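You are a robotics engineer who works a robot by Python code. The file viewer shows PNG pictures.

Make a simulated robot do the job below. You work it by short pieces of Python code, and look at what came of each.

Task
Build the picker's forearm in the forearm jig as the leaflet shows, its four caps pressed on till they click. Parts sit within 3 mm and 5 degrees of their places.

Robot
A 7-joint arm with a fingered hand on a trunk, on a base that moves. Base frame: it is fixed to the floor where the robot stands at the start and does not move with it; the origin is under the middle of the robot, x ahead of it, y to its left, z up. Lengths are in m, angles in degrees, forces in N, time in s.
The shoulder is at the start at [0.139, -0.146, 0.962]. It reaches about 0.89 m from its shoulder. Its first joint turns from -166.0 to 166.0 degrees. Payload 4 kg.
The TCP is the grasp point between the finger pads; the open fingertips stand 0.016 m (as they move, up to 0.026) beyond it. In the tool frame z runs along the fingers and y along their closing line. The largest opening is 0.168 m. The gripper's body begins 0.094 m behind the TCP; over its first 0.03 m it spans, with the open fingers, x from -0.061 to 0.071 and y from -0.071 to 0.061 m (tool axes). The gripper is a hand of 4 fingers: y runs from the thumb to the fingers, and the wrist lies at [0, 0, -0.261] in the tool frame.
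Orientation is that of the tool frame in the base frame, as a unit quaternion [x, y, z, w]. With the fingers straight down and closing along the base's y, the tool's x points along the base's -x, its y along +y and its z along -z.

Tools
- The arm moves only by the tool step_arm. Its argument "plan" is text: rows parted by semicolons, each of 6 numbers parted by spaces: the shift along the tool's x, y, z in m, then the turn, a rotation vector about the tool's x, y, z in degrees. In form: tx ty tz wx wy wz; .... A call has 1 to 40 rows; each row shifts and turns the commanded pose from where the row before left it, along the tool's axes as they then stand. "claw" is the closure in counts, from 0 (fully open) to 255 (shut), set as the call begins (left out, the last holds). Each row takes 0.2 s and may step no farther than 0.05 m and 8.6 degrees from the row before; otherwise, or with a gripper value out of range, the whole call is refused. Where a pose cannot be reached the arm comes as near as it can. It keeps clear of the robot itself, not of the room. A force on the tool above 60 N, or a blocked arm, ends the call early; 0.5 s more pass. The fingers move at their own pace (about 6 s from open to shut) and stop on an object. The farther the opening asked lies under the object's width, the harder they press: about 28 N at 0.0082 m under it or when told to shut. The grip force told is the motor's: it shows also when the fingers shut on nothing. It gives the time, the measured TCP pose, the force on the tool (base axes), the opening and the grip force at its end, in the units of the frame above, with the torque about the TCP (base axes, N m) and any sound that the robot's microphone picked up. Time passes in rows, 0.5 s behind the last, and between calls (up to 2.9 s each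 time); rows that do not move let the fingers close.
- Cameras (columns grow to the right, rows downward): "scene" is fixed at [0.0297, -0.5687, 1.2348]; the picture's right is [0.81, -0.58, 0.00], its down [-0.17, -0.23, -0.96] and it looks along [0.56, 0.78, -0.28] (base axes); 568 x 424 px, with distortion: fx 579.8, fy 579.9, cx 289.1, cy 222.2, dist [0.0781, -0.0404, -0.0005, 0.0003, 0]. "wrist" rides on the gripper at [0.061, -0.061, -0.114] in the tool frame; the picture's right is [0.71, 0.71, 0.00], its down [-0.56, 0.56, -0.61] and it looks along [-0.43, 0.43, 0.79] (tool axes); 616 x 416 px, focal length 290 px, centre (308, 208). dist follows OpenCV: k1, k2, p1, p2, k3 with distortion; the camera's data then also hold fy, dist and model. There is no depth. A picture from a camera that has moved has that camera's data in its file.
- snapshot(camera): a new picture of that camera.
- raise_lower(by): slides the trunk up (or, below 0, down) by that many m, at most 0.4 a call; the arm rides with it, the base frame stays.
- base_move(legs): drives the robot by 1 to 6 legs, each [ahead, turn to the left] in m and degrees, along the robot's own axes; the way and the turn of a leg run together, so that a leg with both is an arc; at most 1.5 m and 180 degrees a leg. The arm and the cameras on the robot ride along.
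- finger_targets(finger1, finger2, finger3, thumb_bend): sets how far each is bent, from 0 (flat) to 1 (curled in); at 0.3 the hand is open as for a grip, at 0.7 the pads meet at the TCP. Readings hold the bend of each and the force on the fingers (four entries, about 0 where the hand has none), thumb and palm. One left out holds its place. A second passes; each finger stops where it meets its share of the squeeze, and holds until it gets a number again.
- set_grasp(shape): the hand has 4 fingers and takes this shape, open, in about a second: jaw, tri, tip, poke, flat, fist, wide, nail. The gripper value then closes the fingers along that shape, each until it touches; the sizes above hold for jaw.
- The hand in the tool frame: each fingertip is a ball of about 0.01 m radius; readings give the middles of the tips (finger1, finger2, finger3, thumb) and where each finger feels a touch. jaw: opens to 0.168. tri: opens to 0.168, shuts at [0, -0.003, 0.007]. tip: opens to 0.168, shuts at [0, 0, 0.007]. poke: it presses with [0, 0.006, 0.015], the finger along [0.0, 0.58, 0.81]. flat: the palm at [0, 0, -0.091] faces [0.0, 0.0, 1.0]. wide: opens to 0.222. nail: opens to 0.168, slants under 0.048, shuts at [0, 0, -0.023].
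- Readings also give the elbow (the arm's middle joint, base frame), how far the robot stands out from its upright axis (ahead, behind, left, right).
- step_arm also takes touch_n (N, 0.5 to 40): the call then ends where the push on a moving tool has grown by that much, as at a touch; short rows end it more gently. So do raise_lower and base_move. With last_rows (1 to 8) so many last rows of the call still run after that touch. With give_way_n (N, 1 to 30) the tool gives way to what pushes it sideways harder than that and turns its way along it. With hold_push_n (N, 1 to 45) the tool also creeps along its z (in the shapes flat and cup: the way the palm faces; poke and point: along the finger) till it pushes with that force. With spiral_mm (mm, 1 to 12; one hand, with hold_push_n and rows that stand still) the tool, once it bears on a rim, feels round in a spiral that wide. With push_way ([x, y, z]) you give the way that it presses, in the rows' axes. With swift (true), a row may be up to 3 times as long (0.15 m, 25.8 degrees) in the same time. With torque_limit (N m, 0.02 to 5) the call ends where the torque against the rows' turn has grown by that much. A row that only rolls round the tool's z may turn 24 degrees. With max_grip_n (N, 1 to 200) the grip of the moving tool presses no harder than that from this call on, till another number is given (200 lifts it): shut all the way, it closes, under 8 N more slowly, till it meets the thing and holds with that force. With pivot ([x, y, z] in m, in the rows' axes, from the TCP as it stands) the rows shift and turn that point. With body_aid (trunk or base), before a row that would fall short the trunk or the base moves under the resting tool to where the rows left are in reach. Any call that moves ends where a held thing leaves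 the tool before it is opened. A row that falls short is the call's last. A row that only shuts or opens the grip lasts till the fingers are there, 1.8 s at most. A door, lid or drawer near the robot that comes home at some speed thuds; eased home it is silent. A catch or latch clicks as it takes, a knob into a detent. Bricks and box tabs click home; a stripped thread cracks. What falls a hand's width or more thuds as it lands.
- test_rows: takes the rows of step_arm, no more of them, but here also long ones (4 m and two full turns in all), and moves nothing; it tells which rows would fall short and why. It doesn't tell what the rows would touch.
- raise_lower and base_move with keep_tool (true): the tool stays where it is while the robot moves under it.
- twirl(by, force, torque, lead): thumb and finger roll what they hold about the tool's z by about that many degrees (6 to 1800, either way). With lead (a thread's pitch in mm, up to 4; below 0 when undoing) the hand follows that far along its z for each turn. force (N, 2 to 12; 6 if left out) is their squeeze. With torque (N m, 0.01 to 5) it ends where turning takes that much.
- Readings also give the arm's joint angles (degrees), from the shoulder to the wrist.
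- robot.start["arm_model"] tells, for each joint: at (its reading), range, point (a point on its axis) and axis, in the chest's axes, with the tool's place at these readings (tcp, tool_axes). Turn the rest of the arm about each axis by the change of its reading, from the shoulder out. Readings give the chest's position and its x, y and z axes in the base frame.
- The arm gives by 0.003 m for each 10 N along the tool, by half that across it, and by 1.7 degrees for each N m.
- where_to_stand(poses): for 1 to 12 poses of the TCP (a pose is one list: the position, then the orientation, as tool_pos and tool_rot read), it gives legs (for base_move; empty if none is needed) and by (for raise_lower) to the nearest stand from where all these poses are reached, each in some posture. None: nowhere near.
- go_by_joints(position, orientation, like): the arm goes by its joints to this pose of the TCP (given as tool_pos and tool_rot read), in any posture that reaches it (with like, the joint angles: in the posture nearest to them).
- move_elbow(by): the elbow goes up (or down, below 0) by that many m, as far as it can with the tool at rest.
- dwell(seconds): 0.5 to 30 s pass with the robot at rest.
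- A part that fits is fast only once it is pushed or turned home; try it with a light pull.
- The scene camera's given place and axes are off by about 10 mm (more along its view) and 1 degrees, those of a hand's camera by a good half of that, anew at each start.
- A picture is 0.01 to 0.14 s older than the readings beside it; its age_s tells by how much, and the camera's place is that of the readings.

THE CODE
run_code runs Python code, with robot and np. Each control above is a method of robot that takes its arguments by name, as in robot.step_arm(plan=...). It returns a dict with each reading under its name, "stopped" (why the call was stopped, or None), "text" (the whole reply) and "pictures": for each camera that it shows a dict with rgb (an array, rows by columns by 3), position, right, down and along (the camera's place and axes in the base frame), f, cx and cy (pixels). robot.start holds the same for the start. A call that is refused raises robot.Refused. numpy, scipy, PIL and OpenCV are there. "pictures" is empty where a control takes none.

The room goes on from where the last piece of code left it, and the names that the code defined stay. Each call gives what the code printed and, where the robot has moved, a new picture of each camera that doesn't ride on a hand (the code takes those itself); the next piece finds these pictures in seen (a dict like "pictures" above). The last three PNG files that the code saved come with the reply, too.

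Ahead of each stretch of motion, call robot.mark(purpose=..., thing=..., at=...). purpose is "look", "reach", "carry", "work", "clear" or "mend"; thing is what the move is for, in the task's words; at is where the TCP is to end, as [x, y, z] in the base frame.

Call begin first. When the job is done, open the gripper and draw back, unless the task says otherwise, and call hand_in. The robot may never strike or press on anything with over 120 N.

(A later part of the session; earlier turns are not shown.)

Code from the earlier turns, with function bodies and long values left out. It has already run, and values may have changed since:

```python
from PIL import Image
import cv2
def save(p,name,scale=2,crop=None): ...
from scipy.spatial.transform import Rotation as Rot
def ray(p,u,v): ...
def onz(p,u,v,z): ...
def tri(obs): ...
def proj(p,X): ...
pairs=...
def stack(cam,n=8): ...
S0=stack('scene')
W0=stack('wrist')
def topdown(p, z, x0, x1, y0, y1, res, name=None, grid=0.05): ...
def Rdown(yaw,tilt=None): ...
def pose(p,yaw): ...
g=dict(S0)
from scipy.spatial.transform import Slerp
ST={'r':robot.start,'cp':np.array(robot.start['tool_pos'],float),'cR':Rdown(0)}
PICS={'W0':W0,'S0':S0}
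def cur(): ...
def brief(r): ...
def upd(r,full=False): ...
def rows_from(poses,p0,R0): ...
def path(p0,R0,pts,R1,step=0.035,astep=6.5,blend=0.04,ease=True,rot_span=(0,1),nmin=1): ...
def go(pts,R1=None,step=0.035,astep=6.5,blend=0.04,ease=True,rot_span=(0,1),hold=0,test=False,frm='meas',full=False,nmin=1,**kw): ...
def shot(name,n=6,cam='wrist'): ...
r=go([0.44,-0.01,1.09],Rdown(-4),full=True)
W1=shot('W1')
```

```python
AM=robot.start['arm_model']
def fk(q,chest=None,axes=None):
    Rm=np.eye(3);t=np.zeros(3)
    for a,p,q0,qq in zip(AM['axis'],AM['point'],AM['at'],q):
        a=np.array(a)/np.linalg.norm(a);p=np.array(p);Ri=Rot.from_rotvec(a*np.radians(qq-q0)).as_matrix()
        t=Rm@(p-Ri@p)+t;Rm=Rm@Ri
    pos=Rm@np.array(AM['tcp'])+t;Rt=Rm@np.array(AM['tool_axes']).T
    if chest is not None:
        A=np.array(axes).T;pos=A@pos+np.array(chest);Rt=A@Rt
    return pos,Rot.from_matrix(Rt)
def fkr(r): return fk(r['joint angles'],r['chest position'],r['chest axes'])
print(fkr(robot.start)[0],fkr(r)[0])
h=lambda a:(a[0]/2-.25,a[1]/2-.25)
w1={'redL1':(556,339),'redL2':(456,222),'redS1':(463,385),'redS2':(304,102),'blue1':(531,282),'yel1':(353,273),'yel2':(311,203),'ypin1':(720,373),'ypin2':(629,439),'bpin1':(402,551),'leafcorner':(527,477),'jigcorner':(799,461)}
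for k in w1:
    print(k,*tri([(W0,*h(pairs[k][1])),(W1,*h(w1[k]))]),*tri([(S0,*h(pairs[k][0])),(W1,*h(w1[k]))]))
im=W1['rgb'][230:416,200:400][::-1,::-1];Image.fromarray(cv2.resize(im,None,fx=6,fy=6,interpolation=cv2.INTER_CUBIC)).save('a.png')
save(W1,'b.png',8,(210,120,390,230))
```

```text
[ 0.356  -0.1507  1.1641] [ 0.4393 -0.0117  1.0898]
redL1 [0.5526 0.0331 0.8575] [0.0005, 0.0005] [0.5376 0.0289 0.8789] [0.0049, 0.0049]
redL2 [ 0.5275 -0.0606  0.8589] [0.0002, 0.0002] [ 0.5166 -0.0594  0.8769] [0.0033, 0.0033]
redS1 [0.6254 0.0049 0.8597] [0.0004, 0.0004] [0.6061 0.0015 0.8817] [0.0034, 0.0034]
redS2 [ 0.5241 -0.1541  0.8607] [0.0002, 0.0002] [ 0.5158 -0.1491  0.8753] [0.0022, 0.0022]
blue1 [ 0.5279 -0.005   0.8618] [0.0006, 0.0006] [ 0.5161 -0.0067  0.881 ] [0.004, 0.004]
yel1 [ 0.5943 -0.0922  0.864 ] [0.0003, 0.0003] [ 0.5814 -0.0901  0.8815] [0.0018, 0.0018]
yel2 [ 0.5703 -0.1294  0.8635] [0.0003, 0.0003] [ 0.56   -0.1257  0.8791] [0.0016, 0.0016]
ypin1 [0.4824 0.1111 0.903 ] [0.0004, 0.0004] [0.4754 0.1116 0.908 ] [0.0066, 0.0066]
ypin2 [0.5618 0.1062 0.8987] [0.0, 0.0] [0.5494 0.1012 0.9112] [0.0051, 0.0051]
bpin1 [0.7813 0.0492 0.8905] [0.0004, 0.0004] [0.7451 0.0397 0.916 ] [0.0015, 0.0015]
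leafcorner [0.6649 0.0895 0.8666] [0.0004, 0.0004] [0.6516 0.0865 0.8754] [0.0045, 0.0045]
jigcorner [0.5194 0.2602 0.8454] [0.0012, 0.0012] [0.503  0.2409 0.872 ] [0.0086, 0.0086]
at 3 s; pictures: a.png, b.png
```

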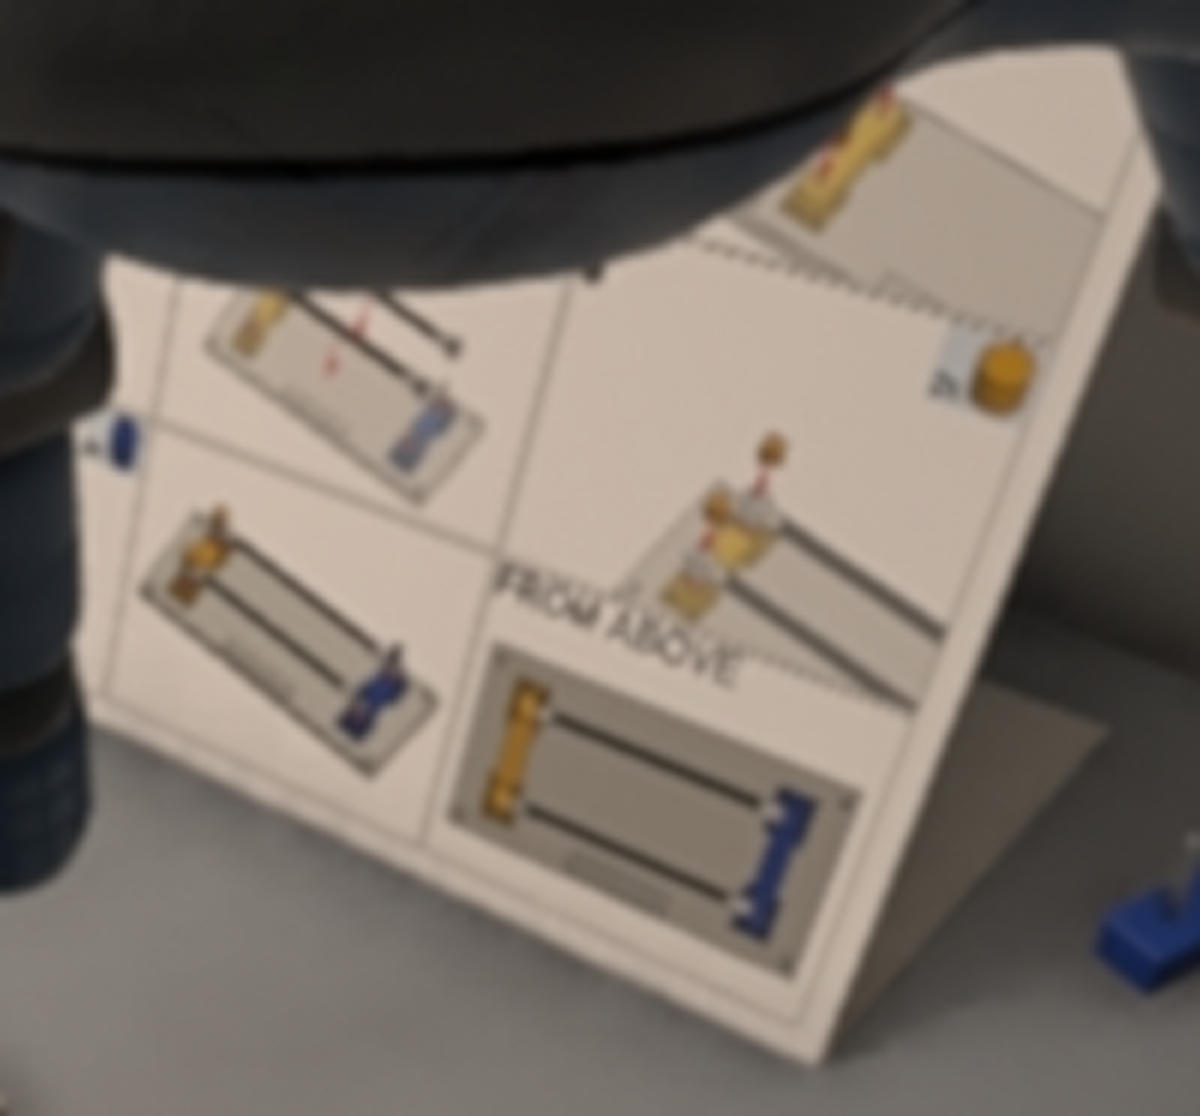

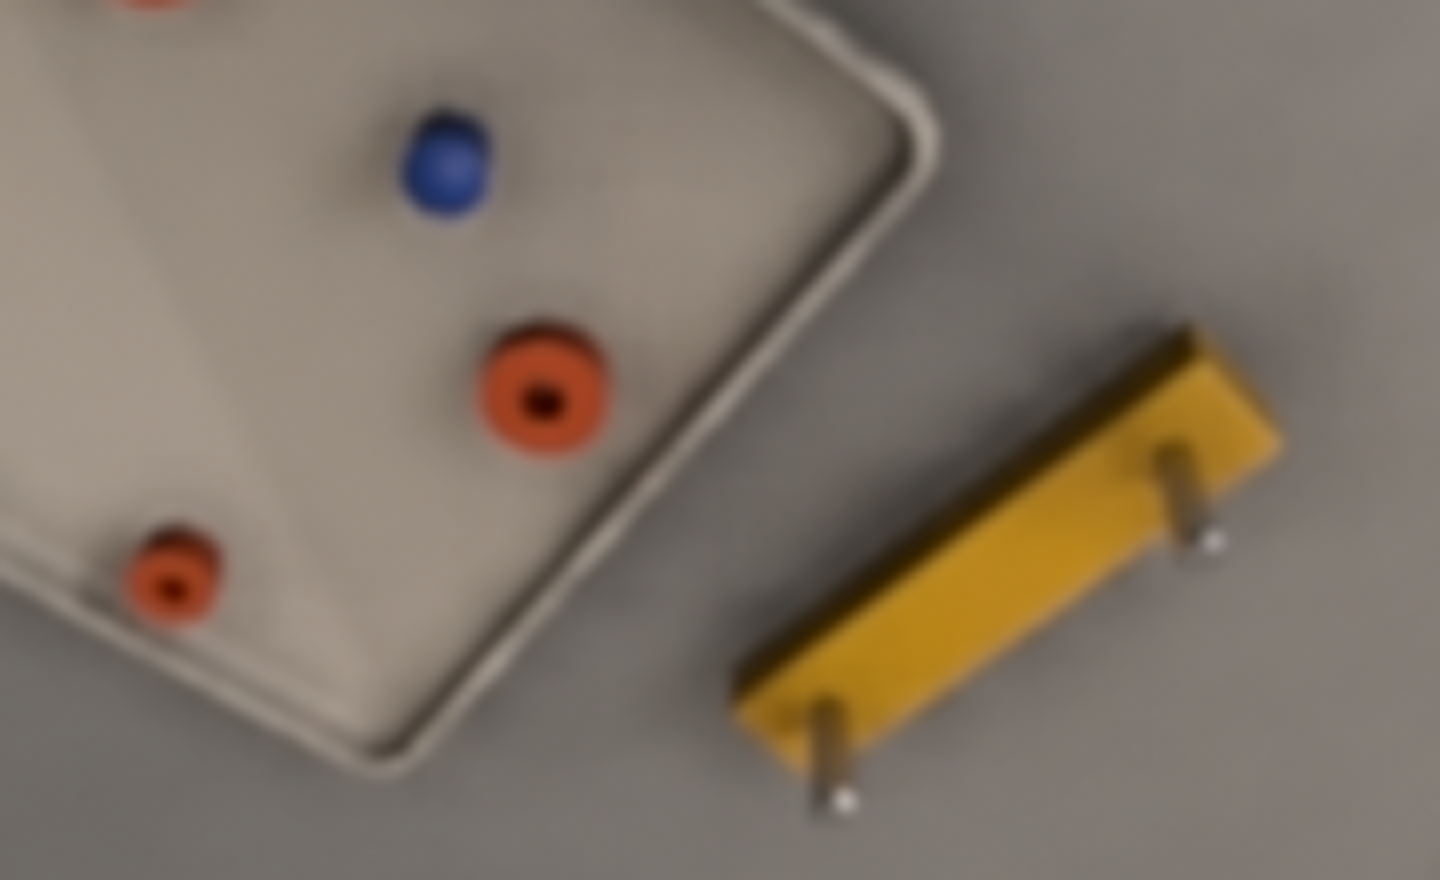

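```python
ST['cp']=np.array([0.4394,-0.0116,1.0900]);W1['cp']=ST['cp'].copy();W0['cp']=ST['cp']-(np.array([0.44,-0.01,1.09])-W0['tp'])
r=go([0.50,0.09,0.985],Rdown(-7),frm='cmd',claw=100,full=True)
print(fkr(r)[0])
W2=shot('W2');S2=shot('S2',cam='scene');save(W2,'a.png',2);save(S2,'b.png',2)
print({k:v for k,v in W2.items() if k not in('rgb','r')})
```

```text
t: 4.8
tool_pos: [0.4994, 0.0898, 0.9866]
tool_rot: [0.06, 0.998, 0.002, -0.001]
ft_force: [-0.3, 0.3, 0.2]
moment: [0.02, -0.04, 0.02]
finger_gap: 0.1006
grip_force: 0.0
shape: tip
bend: [0.05, 0.46, 0.05, 0.46]
finger forces: [0.0, 0.0, 0.1, 0.1, 0.0, 0.0]
fingertips: [[0.1233, -0.0002, -0.0125], [-0.0002, 0.0604, 0.0061], [-0.1235, -0.0006, -0.012], [-0.0004, -0.0599, 0.0063]]
joint angles: [32.7, -63.3, 6.5, 100.8, -0.7, 72.7, -51.8]
elbow: [0.2593, -0.0574, 1.2954]
joints allow a turn about the tool's z of: [230.0, -120.0]
trunk travel left (down, up): [-0.526, 0.064]
robot x, y, heading: [0.0016, 0.0023, 0.1]
stands out: [0.637, 0.255, 0.267, 0.267]
chest position: [-0.0005, -0.0003, 1.0416]
chest axes: [[1.0, 0.0, 0.0], [0.0, 1.0, 0.0], [0.0, 0.0, 1.0]]
[0.4991 0.0895 0.9865]
{'position': array([0.4312, 0.0371, 1.0992]), 'right': array([-0.6166,  0.7873,  0.004 ]), 'down': array([0.6223, 0.4842, 0.6151]), 'along': array([ 0.4823,  0.3817, -0.7885]), 'f': 289.5, 'cx': 308.0, 'cy': 208.0, 'age_s': 0.029, 'tp': array([0.4994, 0.0898, 0.9866]), 'tq': array([ 0.06 ,  0.998,  0.002, -0.001]), 'tips': array([[ 0.1233, -0.0002, -0.0125],
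       [-0.0002,  0.0604,  0.0061],
       [-0.1235, -0.0006, -0.012 ],
       [-0.0004, -0.0599,  0.0063]]), 'cp': array([0.5  , 0.09 , 0.985]), 'cq': array([0.061 , 0.9981, 0.    , 0.    ])}
at 5 s; pictures: scene, a.png, b.png
```

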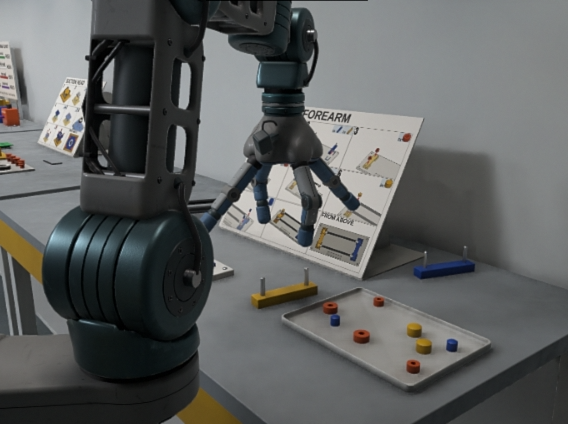

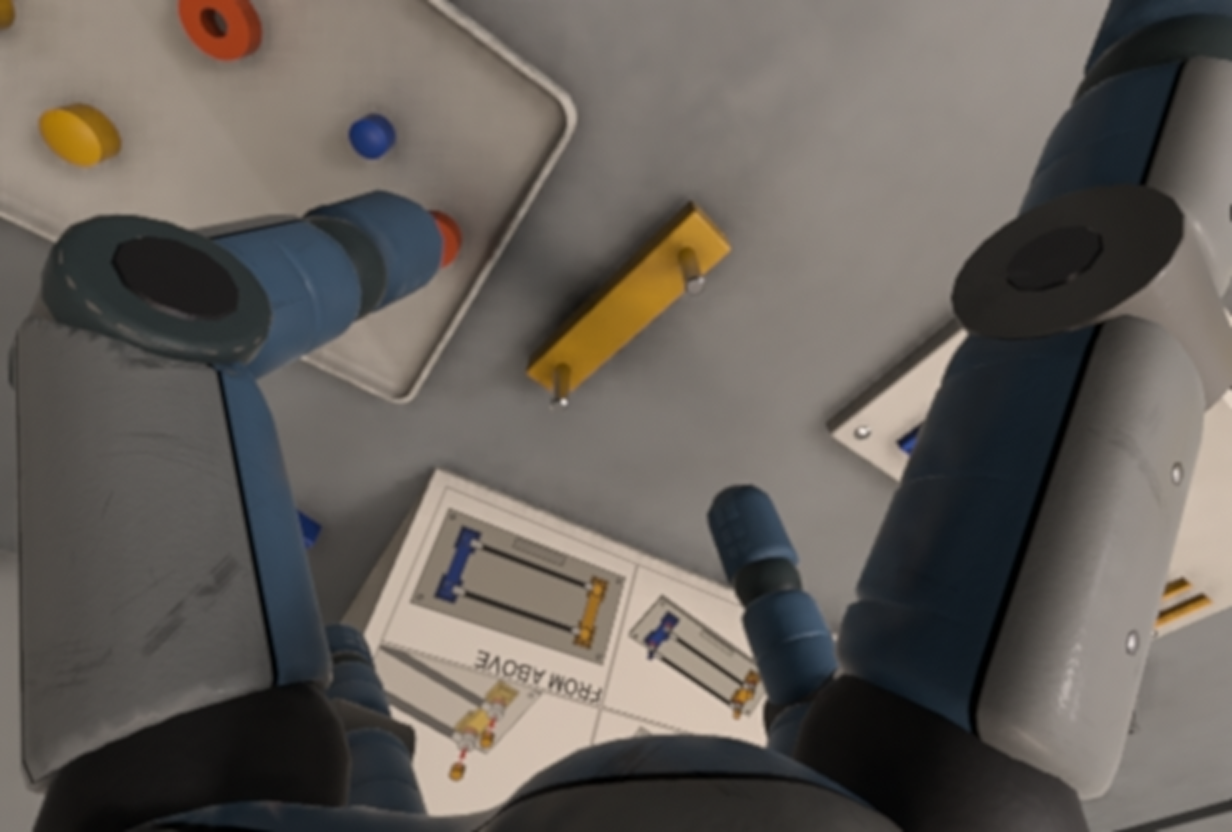

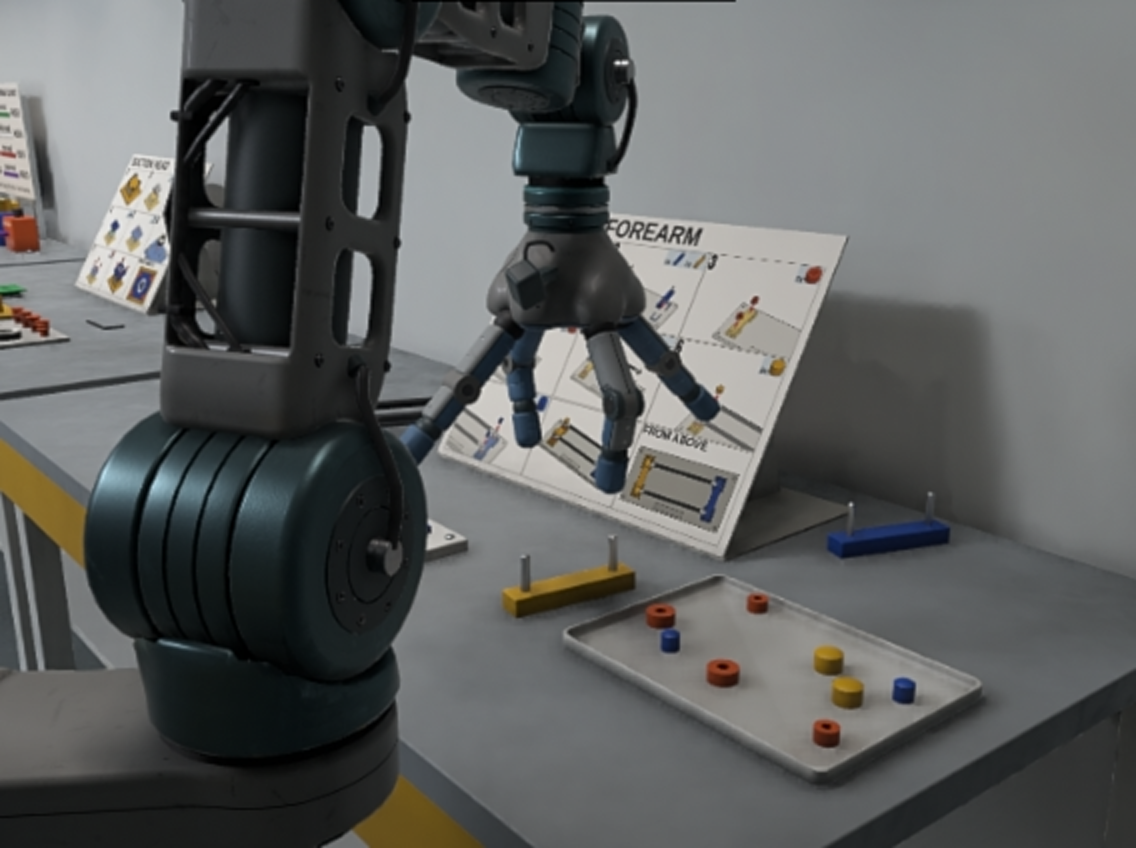

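```python
from scipy.optimize import least_squares
from scipy.ndimage import map_coordinates,gaussian_filter
def camR(p):
    M=np.stack([p['right'],p['down'],p['along']],1);U,_,Vt=np.linalg.svd(M);return U@Vt
for n in ['W0','W1','W2']:
    p=PICS[n];Rt=Rot.from_quat(p['tq']).as_matrix();print(Rt.T@(p['position']-p['tp']),(Rt.T@camR(p)).T.ravel())
CAL={'w':np.zeros(6),'s':np.zeros(6)}
def cc(p,cal=None,dp=None):
    cal=cal or CAL
    c=cal['s'] if 'dist' in p else cal['w']
    R0=p.get('_R')
    if R0 is None: R0=p['_R']=camR(p)
    R=R0@Rot.from_rotvec(c[3:6]).as_matrix();o=np.array(p['position'])+R0@c[:3]
    if dp is not None:
        D=Rot.from_rotvec(dp[3:]).as_matrix();R=D@R;o=p['tp']+D@(o-p['tp'])+dp[:3]
    q=dict(p);q['position']=o;q['right'],q['down'],q['along']=R.T;q['_R']=R;return q
w2={'redL2':(215,21),'blue1':(370,137),'yel1':(71,137),'ypin1':(695,283),'ypin2':(561,401),'leafcorner':(436,468),'jigcorner':(831,430),'screw':(862,432),'yA':(695,207),'yB':(732,247),'yC':(528,373)}
w1.update({'screw':(820,464),'yA':(719,327),'yB':(741,350),'yC':(603,418),'ypin1':(720,373),'ypin2':(629,439)})
OBS=[]
for k,(a,b) in pairs.items(): OBS+=[('S0',k,h(a)),('W0',k,h(b))]
OBS+=[('S0','screw',(100+748/6-.5,180+529/6-.5))]
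for k,a in w1.items(): OBS.append(('W1',k,h(a)))
for k,a in w2.items(): OBS.append(('W2',k,h(a)))
def ba(OBS):
    names=sorted({k for _,k,_ in OBS});names=[k for k in names if sum(o[1]==k for o in OBS)>1]
    O=[o for o in OBS if o[1] in names]
    X0=np.array([tri([(cc(PICS[n]),*uv) for n,kk,uv in O if kk==k])[0] for k in names])
    def f(x):
        cal={'w':x[:6],'s':x[6:12]};X=x[12:].reshape(-1,3);C={n:cc(PICS[n],cal) for n in {o[0] for o in O}}
        res=[(proj(C[n],X[names.index(k)])[0]-uv)/0.5 for n,k,uv in O]
        return np.r_[np.concatenate(res),x[:3]/0.004,x[3:6]/0.008,x[6:9]/0.01,x[9:12]/0.015]
    s=least_squares(f,np.r_[CAL['w'],CAL['s'],X0.ravel()],loss='soft_l1',x_scale=0.001)
    cov=np.linalg.inv(s.jac.T@s.jac);sd=np.sqrt(np.diag(cov))
    print('w',s.x[:6],sd[:6]);print('s',s.x[6:12],sd[6:12],'rms',np.sqrt(np.mean(s.fun**2)))
    return s.x[:6],s.x[6:12],dict(zip(names,s.x[12:].reshape(-1,3)))
CAL['w'],CAL['s'],PT=ba(OBS)
for k,v in PT.items(): print(k,v)
def overlay(p,curves,name,scale=2,crop=None,gamma=1.0):
    crop=crop or (0,0,p['rgb'].shape[1],p['rgb'].shape[0])
    im=p['rgb'][crop[1]:crop[3],crop[0]:crop[2]]
    im=(255*(im/255.)**gamma).astype(np.uint8)
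    im=cv2.resize(im,None,fx=scale,fy=scale,interpolation=cv2.INTER_CUBIC)
    for X in curves:
        for u,v in proj(p,X):
            if abs(u)<5000 and abs(v)<5000: cv2.circle(im,(int(((u-crop[0]+.5)*scale-.5)*8),int(((v-crop[1]+.5)*scale-.5)*8)),8,(0,255,0),-1,cv2.LINE_AA,3)
    if name: Image.fromarray(im).save(name)
    return im
def sphere_sil(p,c,r,n=40):
    d=c-p['position'];D=np.linalg.norm(d);d=d/D;a=np.cross(d,[0.3,0.2,1]);a/=np.linalg.norm(a);b=np.cross(d,a);t=np.linspace(0,2*np.pi,n)
    return c-d*r*r/D+r*np.sqrt(1-r*r/D/D)*(np.outer(np.cos(t),a)+np.outer(np.sin(t),b))
def tipsW(p): return p['tp']+Rot.from_quat(p['tq']).apply(p['tips'])
q=cc(W2);overlay(q,[sphere_sil(q,c,0.0095) for c in tipsW(W2)],'a.png',gamma=0.7)
q=cc(W0);overlay(q,[sphere_sil(q,c,0.0095) for c in tipsW(W0)],'b.png',gamma=0.7)
q=cc(S0);overlay(q,[sphere_sil(q,c,0.0095) for c in tipsW(W0)],'c.png',5,(190,60,420,180),gamma=0.7);
```

```text
[ 0.0611 -0.061  -0.1133] [ 0.7065  0.7078  0.001  -0.5574  0.5572 -0.6155 -0.4362  0.4343  0.7881]
[ 0.0604 -0.0595 -0.1123] [ 0.7061  0.7081  0.0008 -0.5587  0.5579 -0.6137 -0.435   0.4329  0.7896]
[ 0.0616 -0.0601 -0.1127] [ 0.7065  0.7078  0.0003 -0.5584  0.5577 -0.6142 -0.4349  0.4337  0.7892]
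w [-0.0013  0.0004 -0.0015  0.0004  0.009   0.0201] [0.0041 0.0039 0.0041 0.0028 0.0039 0.0096]
s [-0.0064  0.014   0.0007  0.0041  0.0203  0.0172] [0.006  0.008  0.0051 0.0076 0.0052 0.0127] rms 0.722145388803303
blue1 [ 0.525  -0.0026  0.8621]
blue2 [ 0.5967 -0.1481  0.8612]
bpin1 [0.7743 0.0467 0.8918]
jigcorner [0.5161 0.2559 0.8569]
leafcorner [0.6739 0.0972 0.8519]
redL1 [0.5489 0.0344 0.8597]
redL2 [ 0.523  -0.0589  0.8598]
redS1 [0.621  0.0055 0.8606]
redS2 [ 0.5193 -0.152   0.8587]
screw [0.5058 0.2677 0.8607]
yA [0.4708 0.1132 0.861 ]
yB [0.4735 0.1368 0.8626]
yC [0.5823 0.1028 0.8584]
yel1 [ 0.5916 -0.0905  0.8617]
yel2 [ 0.5664 -0.128   0.8611]
ypin1 [0.4873 0.1233 0.8913]
ypin2 [0.5661 0.1135 0.8909]
at 5 s; pictures: a.png, b.png, c.png
```

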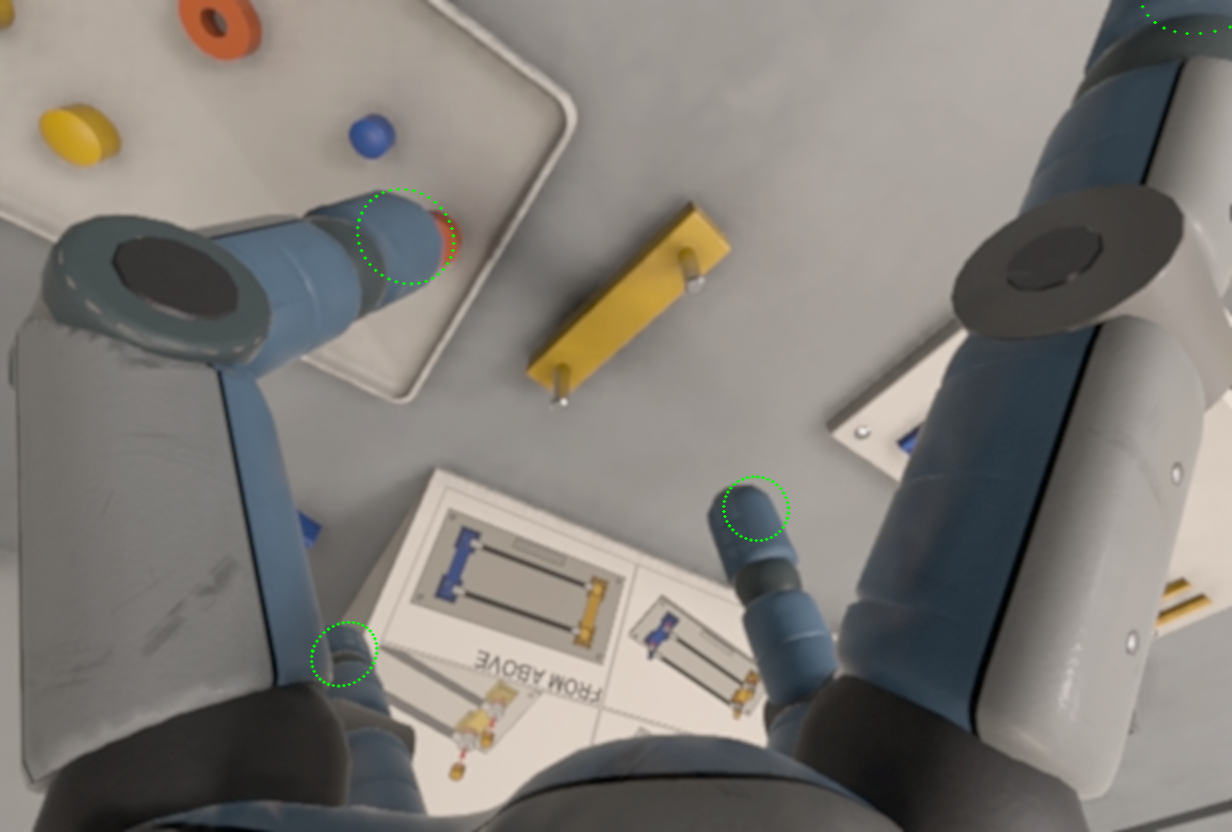

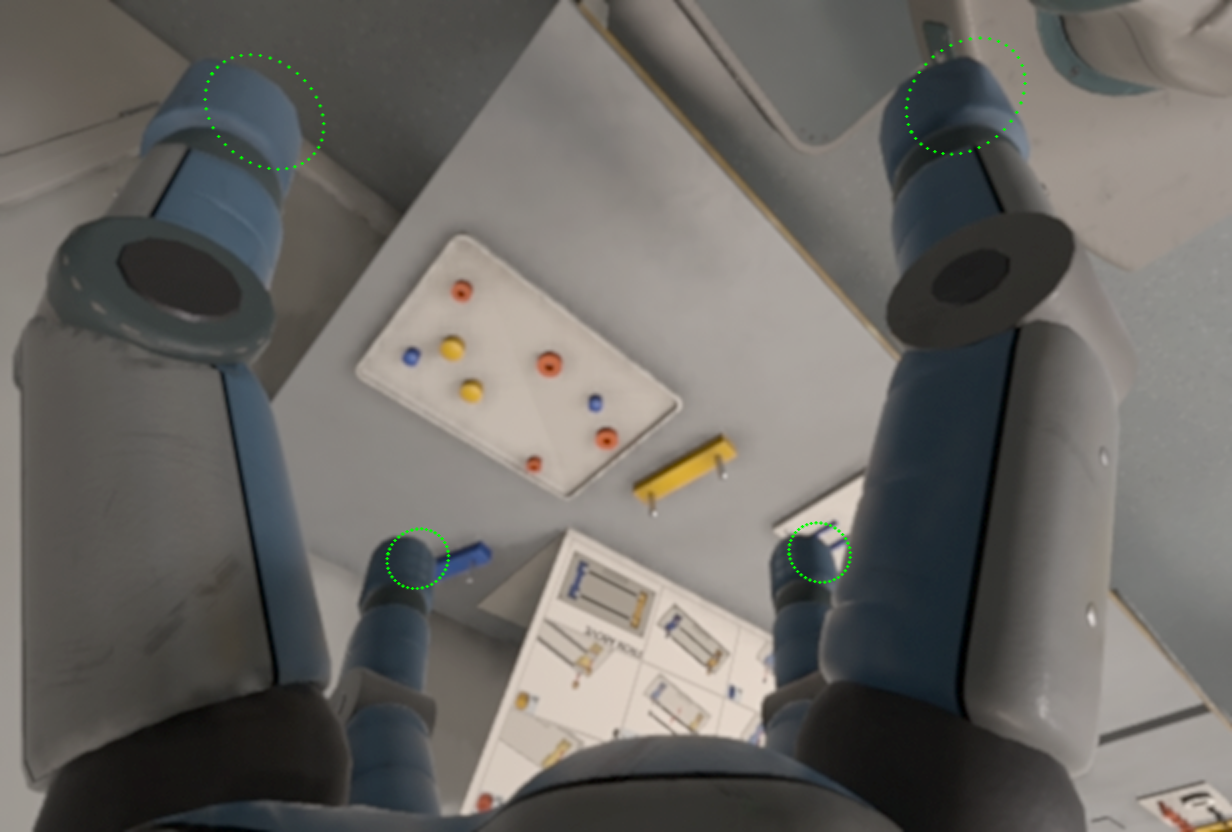

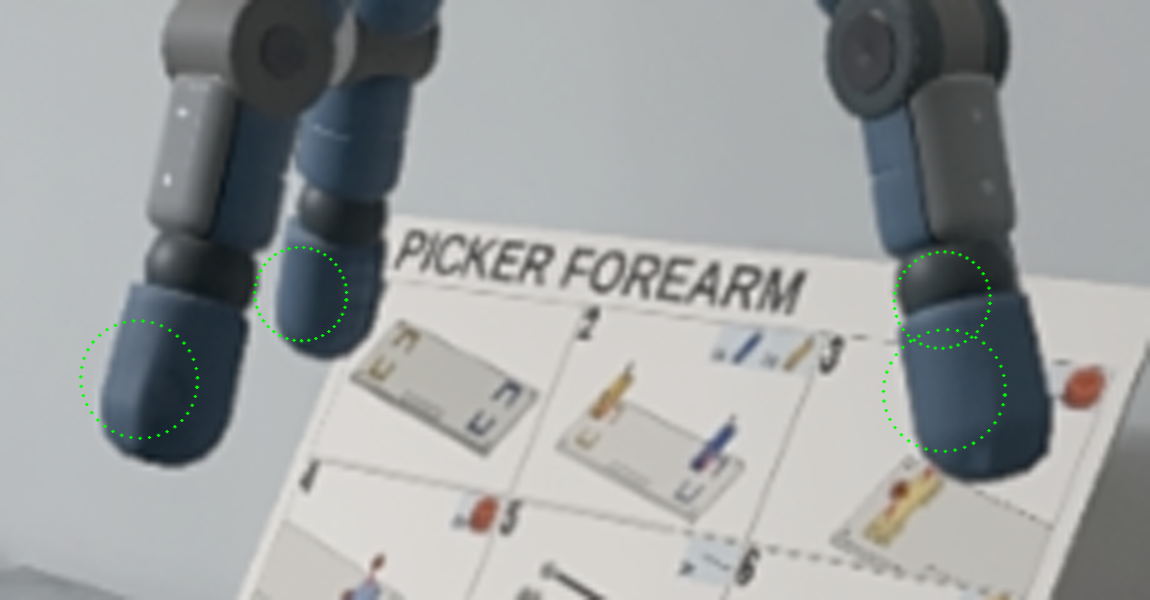

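```python
lib=r'''
PAR={};PRI={}
def setp(k,v,sd,mean=None):
    PAR[k]=float(v);PRI[k]=(float(v if mean is None else mean),sd)
OBJ={};PAIRS=set();PTOBS=[];EXTRA=[]
def camkeys(n):
    s='s' if 'dist' in PICS[n] else 'w'
    ks=[s+str(i) for i in range(6)]
    if s=='w':
        for i in range(6):
            k='%s.d%d'%(n,i)
            if k not in PAR: setp(k,0,POSE_SD[0] if i<3 else POSE_SD[1])
            ks.append(k)
    return ks
POSE_SD=(0.0003,0.0007)
def rv(w):
    return cv2.Rodrigues(np.array(w,float))[0]
def C(n,P=None):
    P=P or PAR;p=PICS[n];v=np.array([P[k] for k in camkeys(n)])
    R0=p.get('_R')
    if R0 is None: R0=p['_R']=camR(p)
    R=R0@rv(v[3:6]);o=np.array(p['position'])+R0@v[:3]
    if len(v)>6:
        D=rv(v[9:12]);R=D@R;o=p['tp']+D@(o-p['tp'])+v[6:9]
    q=dict(p);q['position']=o;q['right'],q['down'],q['along']=R.T;q['_R']=R;q['name']=n;return q
def seg(a,b,n,m=0.12):
    t=np.linspace(m,1-m,n)[:,None];a=np.asarray(a,float);b=np.asarray(b,float);d=b-a
    return a+t*d,np.tile(d/(np.linalg.norm(d)+1e-12),(n,1))
def box_edges(o,c,R,hx,hy,z0,z1,nx=14,ny=5,nz=2,bottom=True):
    ol=R.T@(o-c);X=[];T=[];V=[]
    fx={1:ol[0]>hx,-1:ol[0]<-hx};fy={1:ol[1]>hy,-1:ol[1]<-hy}
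    def add(a,b,n,v,m=0.15):
        x,t=seg(a,b,n,m);X.append(x);T.append(t);V.append(np.full(n,bool(v)))
    for s in(1,-1):
        add([-hx,s*hy,z1],[hx,s*hy,z1],nx,True,0.06);add([-hx,s*hy,z0],[hx,s*hy,z0],nx,fy[s] and bottom,0.06)
        add([s*hx,-hy,z1],[s*hx,hy,z1],ny,True);add([s*hx,-hy,z0],[s*hx,hy,z0],ny,fx[s] and bottom)
        for u in(1,-1): add([s*hx,u*hy,z0],[s*hx,u*hy,z1],nz,fx[s]!=fy[u],0.35)
    return c+np.vstack(X)@R.T,np.vstack(T)@R.T,np.concatenate(V)
I3=np.eye(3)
def cyl_edges(o,c,r,z0,z1,R=I3,n=24,nz=3,top='all',bottom=True,zm=0.25):
    ol=R.T@(o-c);a=np.arctan2(ol[1],ol[0]);D=np.hypot(ol[0],ol[1]);half=np.arccos(min(1,r/max(D,1e-9)))
    t=(np.arange(n)+.5)*2*np.pi/n-np.pi;u=np.stack([np.cos(t+a),np.sin(t+a),0*t],1);tt=np.stack([-u[:,1],u[:,0],0*t],1)
    X=[r*u+[0,0,z1],r*u+[0,0,z0]];T=[tt,tt]
    V=[{'all':np.ones(n,bool),'far':np.abs(t)>half+0.1,'near':np.abs(t)<half-0.1,'none':np.zeros(n,bool)}[top],(np.abs(t)<half-0.1)&bottom]
    for s in(1,-1):
        e=r*np.array([np.cos(a+s*half),np.sin(a+s*half),0]);x,t_=seg(e+[0,0,z0],e+[0,0,z1],nz,zm);X.append(x);T.append(t_);V.append(np.full(nz,D>1.5*r))
    return c+np.vstack(X)@R.T,np.vstack(T)@R.T,np.concatenate(V)
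def cat(L): return tuple(np.concatenate([l[i] for l in L]) for i in range(3))
def hid_by_cyl(o,X,c,r,z0,z1,R=I3):
    ol=R.T@(o-c);Xl=(X-c)@R;d=ol-Xl
    dz=np.where(np.abs(d[:,2])<1e-9,1e-9,d[:,2]);t0=np.maximum((z0-Xl[:,2])/dz,0);t1=(z1-Xl[:,2])/dz
    t=-(Xl[:,0]*d[:,0]+Xl[:,1]*d[:,1])/(d[:,0]**2+d[:,1]**2+1e-12);t=np.clip(t,t0,np.maximum(t0,t1))
    return (np.hypot(Xl[:,0]+t*d[:,0],Xl[:,1]+t*d[:,1])<r)&(t1>0)
def Rz(a): c,s=np.cos(a),np.sin(a);return np.array([[c,-s,0],[s,c,0],[0,0,1]])
def hand_caps(p):
    out=[];R=Rot.from_quat(p['tq'])
    for tip,u in zip(p['tips'],np.array([[1,0,0],[0,1,0],[-1,0,0],[0,-1,0.]])):
        b=np.array(FING['base']);t=np.array([tip@u,tip[2]]);d=t-b;D=min(np.linalg.norm(d),FING['L1']+FING['L2']-1e-6);e=d/np.linalg.norm(d)
        a=(FING['L1']**2-FING['L2']**2+D*D)/(2*D);k=b+a*e+np.sqrt(max(0,FING['L1']**2-a*a))*np.array([e[1],-e[0]])
        W=lambda v:p['tp']+R.apply(u*v[0]+np.array([0,0,v[1]]))
        out+=[(W(b),W(k),0.0145),(W(k),W(k)+1e-5,0.0165),(W(k),W(t),FING['r'])]
    out.append((p['tp']+R.apply([0,0,-0.145]),p['tp']+R.apply([0,0,-0.3]),0.054))
    return out
FING={'base':(0.045,-0.115),'L1':0.068,'L2':0.066,'r':0.0115}
def hid_by_hand(q,X,extra=0.0):
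    o=q['position'];H=np.zeros(len(X),bool);d=X-o;L=np.linalg.norm(d,axis=1);d=d/L[:,None]
    for a,b,r in hand_caps(q):
        for s in np.linspace(0,1,16):
            c=a+s*(b-a)-o;t=np.clip(d@c,0,L);H|=np.linalg.norm(c-d*t[:,None],axis=1)<r+extra
    return H
def measure(n,ob,rng=3.0,thr=5.0):
    q=C(n);X,T,V=OBJ[ob]['fn'](PAR,q)
    V=V&((X-q['position'])@q['along']>0.02)
    V&=~hid_by_hand(q,X,OBJ[ob].get('extra',0))
    uv=proj(q,X);t=proj(q,X+T*1e-4)-uv;t/=np.linalg.norm(t,axis=1)[:,None]+1e-12;N=np.stack([-t[:,1],t[:,0]],1)
    Hh,Ww=q['rgb'].shape[:2];V&=(uv[:,0]>4)&(uv[:,0]<Ww-5)&(uv[:,1]>4)&(uv[:,1]<Hh-5)
    if 'mask' in q: V&=~q['mask'][np.clip(uv[:,1],0,Hh-1).astype(int),np.clip(uv[:,0],0,Ww-1).astype(int)]
    idx=np.where(V)[0]
    if len(idx)==0: return idx,np.zeros((0,2)),np.zeros((0,2))
    p=PICS[n]
    if '_f' not in p:
        from scipy.ndimage import spline_filter
        p['_f']=[spline_filter(gaussian_filter(p['rgb'][:,:,c].astype(float),0.4)) for c in range(3)]
    s=np.arange(-rng-0.5,rng+0.51,0.1);P=uv[idx,None,:]+s[None,:,None]*N[idx,None,:]
    pr=np.stack([map_coordinates(f,[P[...,1],P[...,0]],order=3,prefilter=False,mode='nearest') for f in p['_f']],-1)
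    M=OBJ[ob].get('col')
    if M is not None: pr=pr@np.array(M,float).T
    g=np.linalg.norm(pr[:,10:]-pr[:,:-10],axis=2);ss=s[5:-5]
    pk=np.zeros_like(g,bool);pk[:,1:-1]=(g[:,1:-1]>=g[:,:-2])&(g[:,1:-1]>g[:,2:])
    sc=g*pk*np.exp(-0.5*(ss/(rng*0.6))**2);j=sc.argmax(1);ar=np.arange(len(idx));ok=(g[ar,j]>thr)&pk[ar,j]
    return idx[ok],(uv[idx]+ss[j][:,None]*N[idx])[ok],N[idx][ok]
MEAS={}
def solve(pairs=None,free=None,rngs=(3,2,1.5),sig=0.5,pts=True,verbose=True,keep=()):
    pairs=sorted(PAIRS if pairs is None else pairs)
    for rng in rngs:
        blocks=[]
        for n,ob in pairs:
            if not((n,ob) in keep and (n,ob) in MEAS): MEAS[n,ob]=measure(n,ob,rng)
            idx,E,N=MEAS[n,ob]
            if len(idx)<3: continue
            def f(P,n=n,ob=ob,idx=idx,E=E,N=N):
                q=C(n,P);return ((proj(q,OBJ[ob]['fn'](P,q)[0][idx])-E)*N).sum(1)/sig
            blocks.append((f,camkeys(n)+OBJ[ob]['keys'],max(0.6,rng/2.5)))
        if pts:
            for n,fn,keys,uv,sd in PTOBS:
                blocks.append((lambda P,n=n,fn=fn,uv=uv,sd=sd:(proj(C(n,P),fn(P))[0]-uv)/sd,camkeys(n)+keys,2.))
            for fn,keys in EXTRA: blocks.append((fn,keys,100.))
        keys=sorted({k for _,ks,_ in blocks for k in ks if free is None or free(k)});ix={k:i for i,k in enumerate(keys)}
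        for it in range(3):
            H=np.diag([1/PRI[k][1]**2 for k in keys]);g=np.array([(PAR[k]-PRI[k][0])/PRI[k][1]**2 for k in keys]);allr=[]
            for f,ks,cs in blocks:
                ks=[k for k in dict.fromkeys(ks) if k in ix]
                if not ks: continue
                r=f(PAR);J=np.zeros((len(r),len(ks)))
                for j,k in enumerate(ks):
                    v=PAR[k];PAR[k]=v+1e-6;J[:,j]=(f(PAR)-r)/1e-6;PAR[k]=v
                w=1/(1+(r/cs)**2);ii=[ix[k] for k in ks];H[np.ix_(ii,ii)]+=J.T@(J*w[:,None]);g[ii]+=J.T@(w*r);allr.append(r)
            d=np.linalg.solve(H,-g)
            for k,x in zip(keys,d): PAR[k]+=x
    SD.update(zip(keys,np.sqrt(np.diag(np.linalg.inv(H)))));allr=np.concatenate(allr)
    if verbose: print('n',len(allr),'median |r| px',round(float(np.median(np.abs(allr))*sig),3))
SD={}
def show(*pre):
    for p in pre: print('  '.join('%s=%.4f(%.1f)'%(k,PAR[k],1000*SD.get(k,0)) for k in PAR if k.startswith(p)))
def view(n,obs,name,scale=None,pad=15,gamma=0.8,crop=None,meas=True):
    q=C(n);cur_=[]
    for ob in obs:
        X,T,V=OBJ[ob]['fn'](PAR,q);cur_.append(X[V&~hid_by_hand(q,X,OBJ[ob].get('extra',0))])
    if crop is None:
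        uv=proj(q,np.vstack(cur_));Hh,Ww=q['rgb'].shape[:2]
        crop=(max(0,int(uv[:,0].min()-pad)),max(0,int(uv[:,1].min()-pad)),min(Ww,int(uv[:,0].max()+pad)),min(Hh,int(uv[:,1].max()+pad)))
    scale=scale or max(2,min(12,int(1000/max(crop[2]-crop[0],crop[3]-crop[1]))))
    im=overlay(q,cur_,None,scale,crop,gamma)
    if meas:
      for ob in obs:
        for u,v in MEAS.get((n,ob),(0,[],0))[1]: cv2.circle(im,(int(((u-crop[0]+.5)*scale-.5)*8),int(((v-crop[1]+.5)*scale-.5)*8)),8,(255,0,255),-1,cv2.LINE_AA,3)
    if name: Image.fromarray(im).save(name)
    return im
def side(ims,name):
    Hh=max(i.shape[0] for i in ims);Image.fromarray(np.hstack([np.pad(i,((0,Hh-i.shape[0]),(0,4),(0,0))) for i in ims])).save(name)
def bar_geo(P,q,c,R,kind):
    o=q['position'];L=[];hh=P['bar.h']
    X,T,V=box_edges(o,c,R,P['bar.l']/2,P['bar.w']/2,0,hh)
    for s in(1,-1):
        pc=c+R@np.array([s*P['bar.p']/2,0,0])
        V&=~hid_by_cyl(o,X,pc,P['pin.r'+kind]+0.0015,hh,P['pin.h'+kind],R)
        L.append(cyl_edges(o,pc,P['pin.r'+kind],hh,P['pin.h'+kind],R,n=10,nz=6,top='far',zm=0.15))
    return cat([(X,T,V)]+L)
def add_bar(nm,kind,x,y,a,zkey):
    setp(nm+'.x',x,0.01);setp(nm+'.y',y,0.01);setp(nm+'.a',np.radians(a),0.1)
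    OBJ[nm]={'fn':lambda P,q:bar_geo(P,q,np.array([P[nm+'.x'],P[nm+'.y'],P[zkey]]),Rz(P[nm+'.a']),kind),'keys':[nm+'.x',nm+'.y',nm+'.a',zkey,'bar.l','bar.w','bar.h','bar.p','pin.r'+kind,'pin.h'+kind]}
def round_geo(P,q,c,kind,R=I3):
    o=q['position']
    if kind in('L','S'):
        a=cyl_edges(o,c,P['k.r'+kind],0,P['k.h'+kind],R);b=cyl_edges(o,c,P['k.i'+kind],0,P['k.h'+kind],R,n=12,bottom=False);b[2][12:]=False
        if P['k.i'+kind]*q['f']/np.linalg.norm(o-c)<3.2: b[2][:]=False
        return cat([a,b])
    return cyl_edges(o,c,P['k.r'+kind],0,P['k.h'+kind],R,top='near' if 'dist' in q else 'all')
def round_keys(kind): return ['k.r'+kind,'k.h'+kind]+(['k.i'+kind] if kind in 'LS' else [])
def add_round(nm,kind,x,y,zkey='z.tray'):
    setp(nm+'.x',x,0.01);setp(nm+'.y',y,0.01)
    OBJ[nm]={'fn':lambda P,q:round_geo(P,q,np.array([P[nm+'.x'],P[nm+'.y'],P[zkey]]),kind),'keys':[nm+'.x',nm+'.y',zkey]+round_keys(kind),'kind':kind}
def add_pt(n,k,uv,sd=0.7,X=None):
    if k+'.px' not in PAR:
        for a,v in zip('xyz',X): setp(k+'.p'+a,v,0.05)
    ks=[k+'.p'+a for a in 'xyz'];PTOBS.append((n,lambda P:np.array([P[x] for x in ks]),ks,np.array(uv),sd))
def add_tip(n,i,uv,sd):
    X=tipsW(PICS[n])[i];PTOBS.append((n,lambda P:X,[],np.array(uv),sd))
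def getpt(k): return np.array([PAR[k+'.p'+a] for a in 'xyz'])
'''
open('vis.py','w').write(lib);exec(lib)
for k in('tp','tq','tips'): S0[k]=W0[k]
for i in range(6):
    setp('w%d'%i,CAL['w'][i],0.004 if i<3 else 0.008,0);setp('s%d'%i,CAL['s'][i],0.012 if i<3 else 0.016,0)
for n,k,uv in OBS: add_pt(n,k,uv,0.8,PT[k])
z5=lambda u,v:(190+(u+.5)/5-.5,60+(v+.5)/5-.5)
add_tip('S0',0,z5(168,402),1);add_tip('S0',1,z5(325,310),1);add_tip('S0',3,z5(982,418),1)
add_tip('W0',2,h((398,568)),1.5);add_tip('W0',1,h((803,567)),1.5);add_tip('W0',3,h((232,118)),3);add_tip('W0',0,h((950,115)),3)
add_tip('W2',3,h((392,240)),2);add_tip('W2',1,h((742,518)),1.5)
add_tip('S2',3,h((610,477)),1);add_tip('S2',1,h((528,433)),1);add_tip('S2',2,h((706,409)),1)
solve([],rngs=(3,3));show('w','s0','s1','s2','s3','s4','s5')
for k in PT: print(k,getpt(k))
setp('z.tab',0.848,0.02);setp('z.tray',0.850,0.02)
for k,v in {'bar.l':0.11,'bar.w':0.024,'bar.h':0.014,'bar.p':0.08,'pin.rY':0.003,'pin.rB':0.0025,'pin.hY':0.043,'pin.hB':0.043,'k.rL':0.011,'k.hL':0.01,'k.iL':0.004,'k.rS':0.008,'k.hS':0.01,'k.iS':0.003,'k.rY':0.01,'k.hY':0.012,'k.rB':0.007,'k.hB':0.012}.items(): setp(k,v,0.003)
a,b=getpt('ypin1'),getpt('ypin2');zt=(a[2]+b[2])/2-0.043;PAR['z.tab']=zt;PAR['z.tray']=zt+0.002
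add_bar('Yb','Y',*((a+b)/2)[:2],np.degrees(np.arctan2(b[1]-a[1],b[0]-a[0])),'z.tab')
for nm,k,kind in[('L1','redL1','L'),('L2','redL2','L'),('S1','redS1','S'),('S2','redS2','S'),('Y1','yel1','Y'),('Y2','yel2','Y'),('B1','blue1','B'),('B2','blue2','B')]: add_round('o'+nm,kind,*getpt(k)[:2])
ROUND=[o for o in OBJ if o[0]=='o']
for n in['W0','W1','W2','S0']:
    for o in OBJ: PAIRS.add((n,o))
import time;t0=time.time();solve();print(time.time()-t0)
show('w','z.','bar','pin','k.','Yb','o','W0','W1','W2')
view('W2',['Yb'],'a.png');view('W1',list(OBJ),'b.png');view('S0',list(OBJ),'c.png',5);
```

```text
n 132 median |r| px 0.115
w0=0.0042(0.7)  w1=-0.0032(0.7)  w2=0.0003(0.8)  w3=-0.0077(2.4)  w4=0.0043(2.5)  w5=0.0022(4.0)
s0=-0.0113(1.6)
s1=0.0061(1.6)
s2=0.0010(2.7)
s3=-0.0036(2.4)
s4=0.0210(2.2)
s5=0.0100(4.5)
blue1 [0.5234 0.0002 0.8631]
blue2 [ 0.5966 -0.1443  0.8632]
bpin1 [0.777  0.0542 0.8909]
jigcorner [0.5113 0.2547 0.8576]
leafcorner [0.6726 0.1015 0.8521]
redL1 [0.5465 0.0369 0.8611]
redL2 [ 0.5222 -0.0556  0.8608]
redS1 [0.6199 0.0094 0.8615]
redS2 [ 0.5193 -0.1485  0.8605]
screw [0.5008 0.2659 0.8614]
yA [0.4687 0.1143 0.86  ]
yB [0.4708 0.1373 0.8623]
yC [0.5787 0.105  0.8601]
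yel1 [ 0.5912 -0.0866  0.863 ]
yel2 [ 0.5662 -0.1242  0.8628]
ypin1 [0.4835 0.1236 0.8927]
ypin2 [0.5621 0.1155 0.892 ]
n 1544 median |r| px 0.192
2.322573184967041
w0=0.0042(0.5)  w1=-0.0021(0.5)  w2=-0.0008(0.7)  w3=-0.0035(1.5)  w4=0.0051(1.3)  w5=0.0027(2.4)
z.tab=0.8490(0.8)  z.tray=0.8527(0.7)
bar.l=0.1092(0.3)  bar.w=0.0236(0.2)  bar.h=0.0143(0.2)  bar.p=0.0797(0.3)
pin.rY=0.0035(0.1)  pin.rB=0.0025(0.0)  pin.hY=0.0407(0.4)  pin.hB=0.0430(0.0)
k.rL=0.0106(0.1)  k.hL=0.0094(0.2)  k.iL=0.0041(0.1)  k.rS=0.0076(0.1)  k.hS=0.0093(0.2)  k.iS=0.0030(3.0)  k.rY=0.0096(0.0)  k.hY=0.0113(0.2)  k.rB=0.0066(0.1)  k.hB=0.0112(0.2)
Yb.x=0.5239(0.6)  Yb.y=0.1199(0.6)  Yb.a=-0.1061(3.2)
oL1.x=0.5466(0.6)  oL1.y=0.0365(0.5)  oL2.x=0.5220(0.6)  oL2.y=-0.0561(0.5)  oS1.x=0.6204(0.8)  oS1.y=0.0094(0.6)  oS2.x=0.5189(0.7)  oS2.y=-0.1492(0.5)  oY1.x=0.5910(0.7)  oY1.y=-0.0870(0.5)  oY2.x=0.5666(0.7)  oY2.y=-0.1244(0.5)  oB1.x=0.5238(0.6)  oB1.y=-0.0003(0.5)  oB2.x=0.5980(0.9)  oB2.y=-0.1440(0.6)
W0.d0=-0.0000(0.3)  W0.d1=0.0000(0.3)  W0.d2=-0.0003(0.3)  W0.d3=-0.0002(0.6)  W0.d4=0.0000(0.6)  W0.d5=-0.0002(0.6)
W1.d0=-0.0001(0.2)  W1.d1=0.0004(0.2)  W1.d2=0.0003(0.2)  W1.d3=0.0004(0.6)  W1.d4=0.0000(0.6)  W1.d5=0.0003(0.6)
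W2.d0=0.0002(0.3)  W2.d1=-0.0004(0.3)  W2.d2=-0.0001(0.3)  W2.d3=-0.0002(0.7)  W2.d4=-0.0000(0.7)  W2.d5=-0.0001(0.6)
at 5 s; pictures: a.png, b.png, c.png
```

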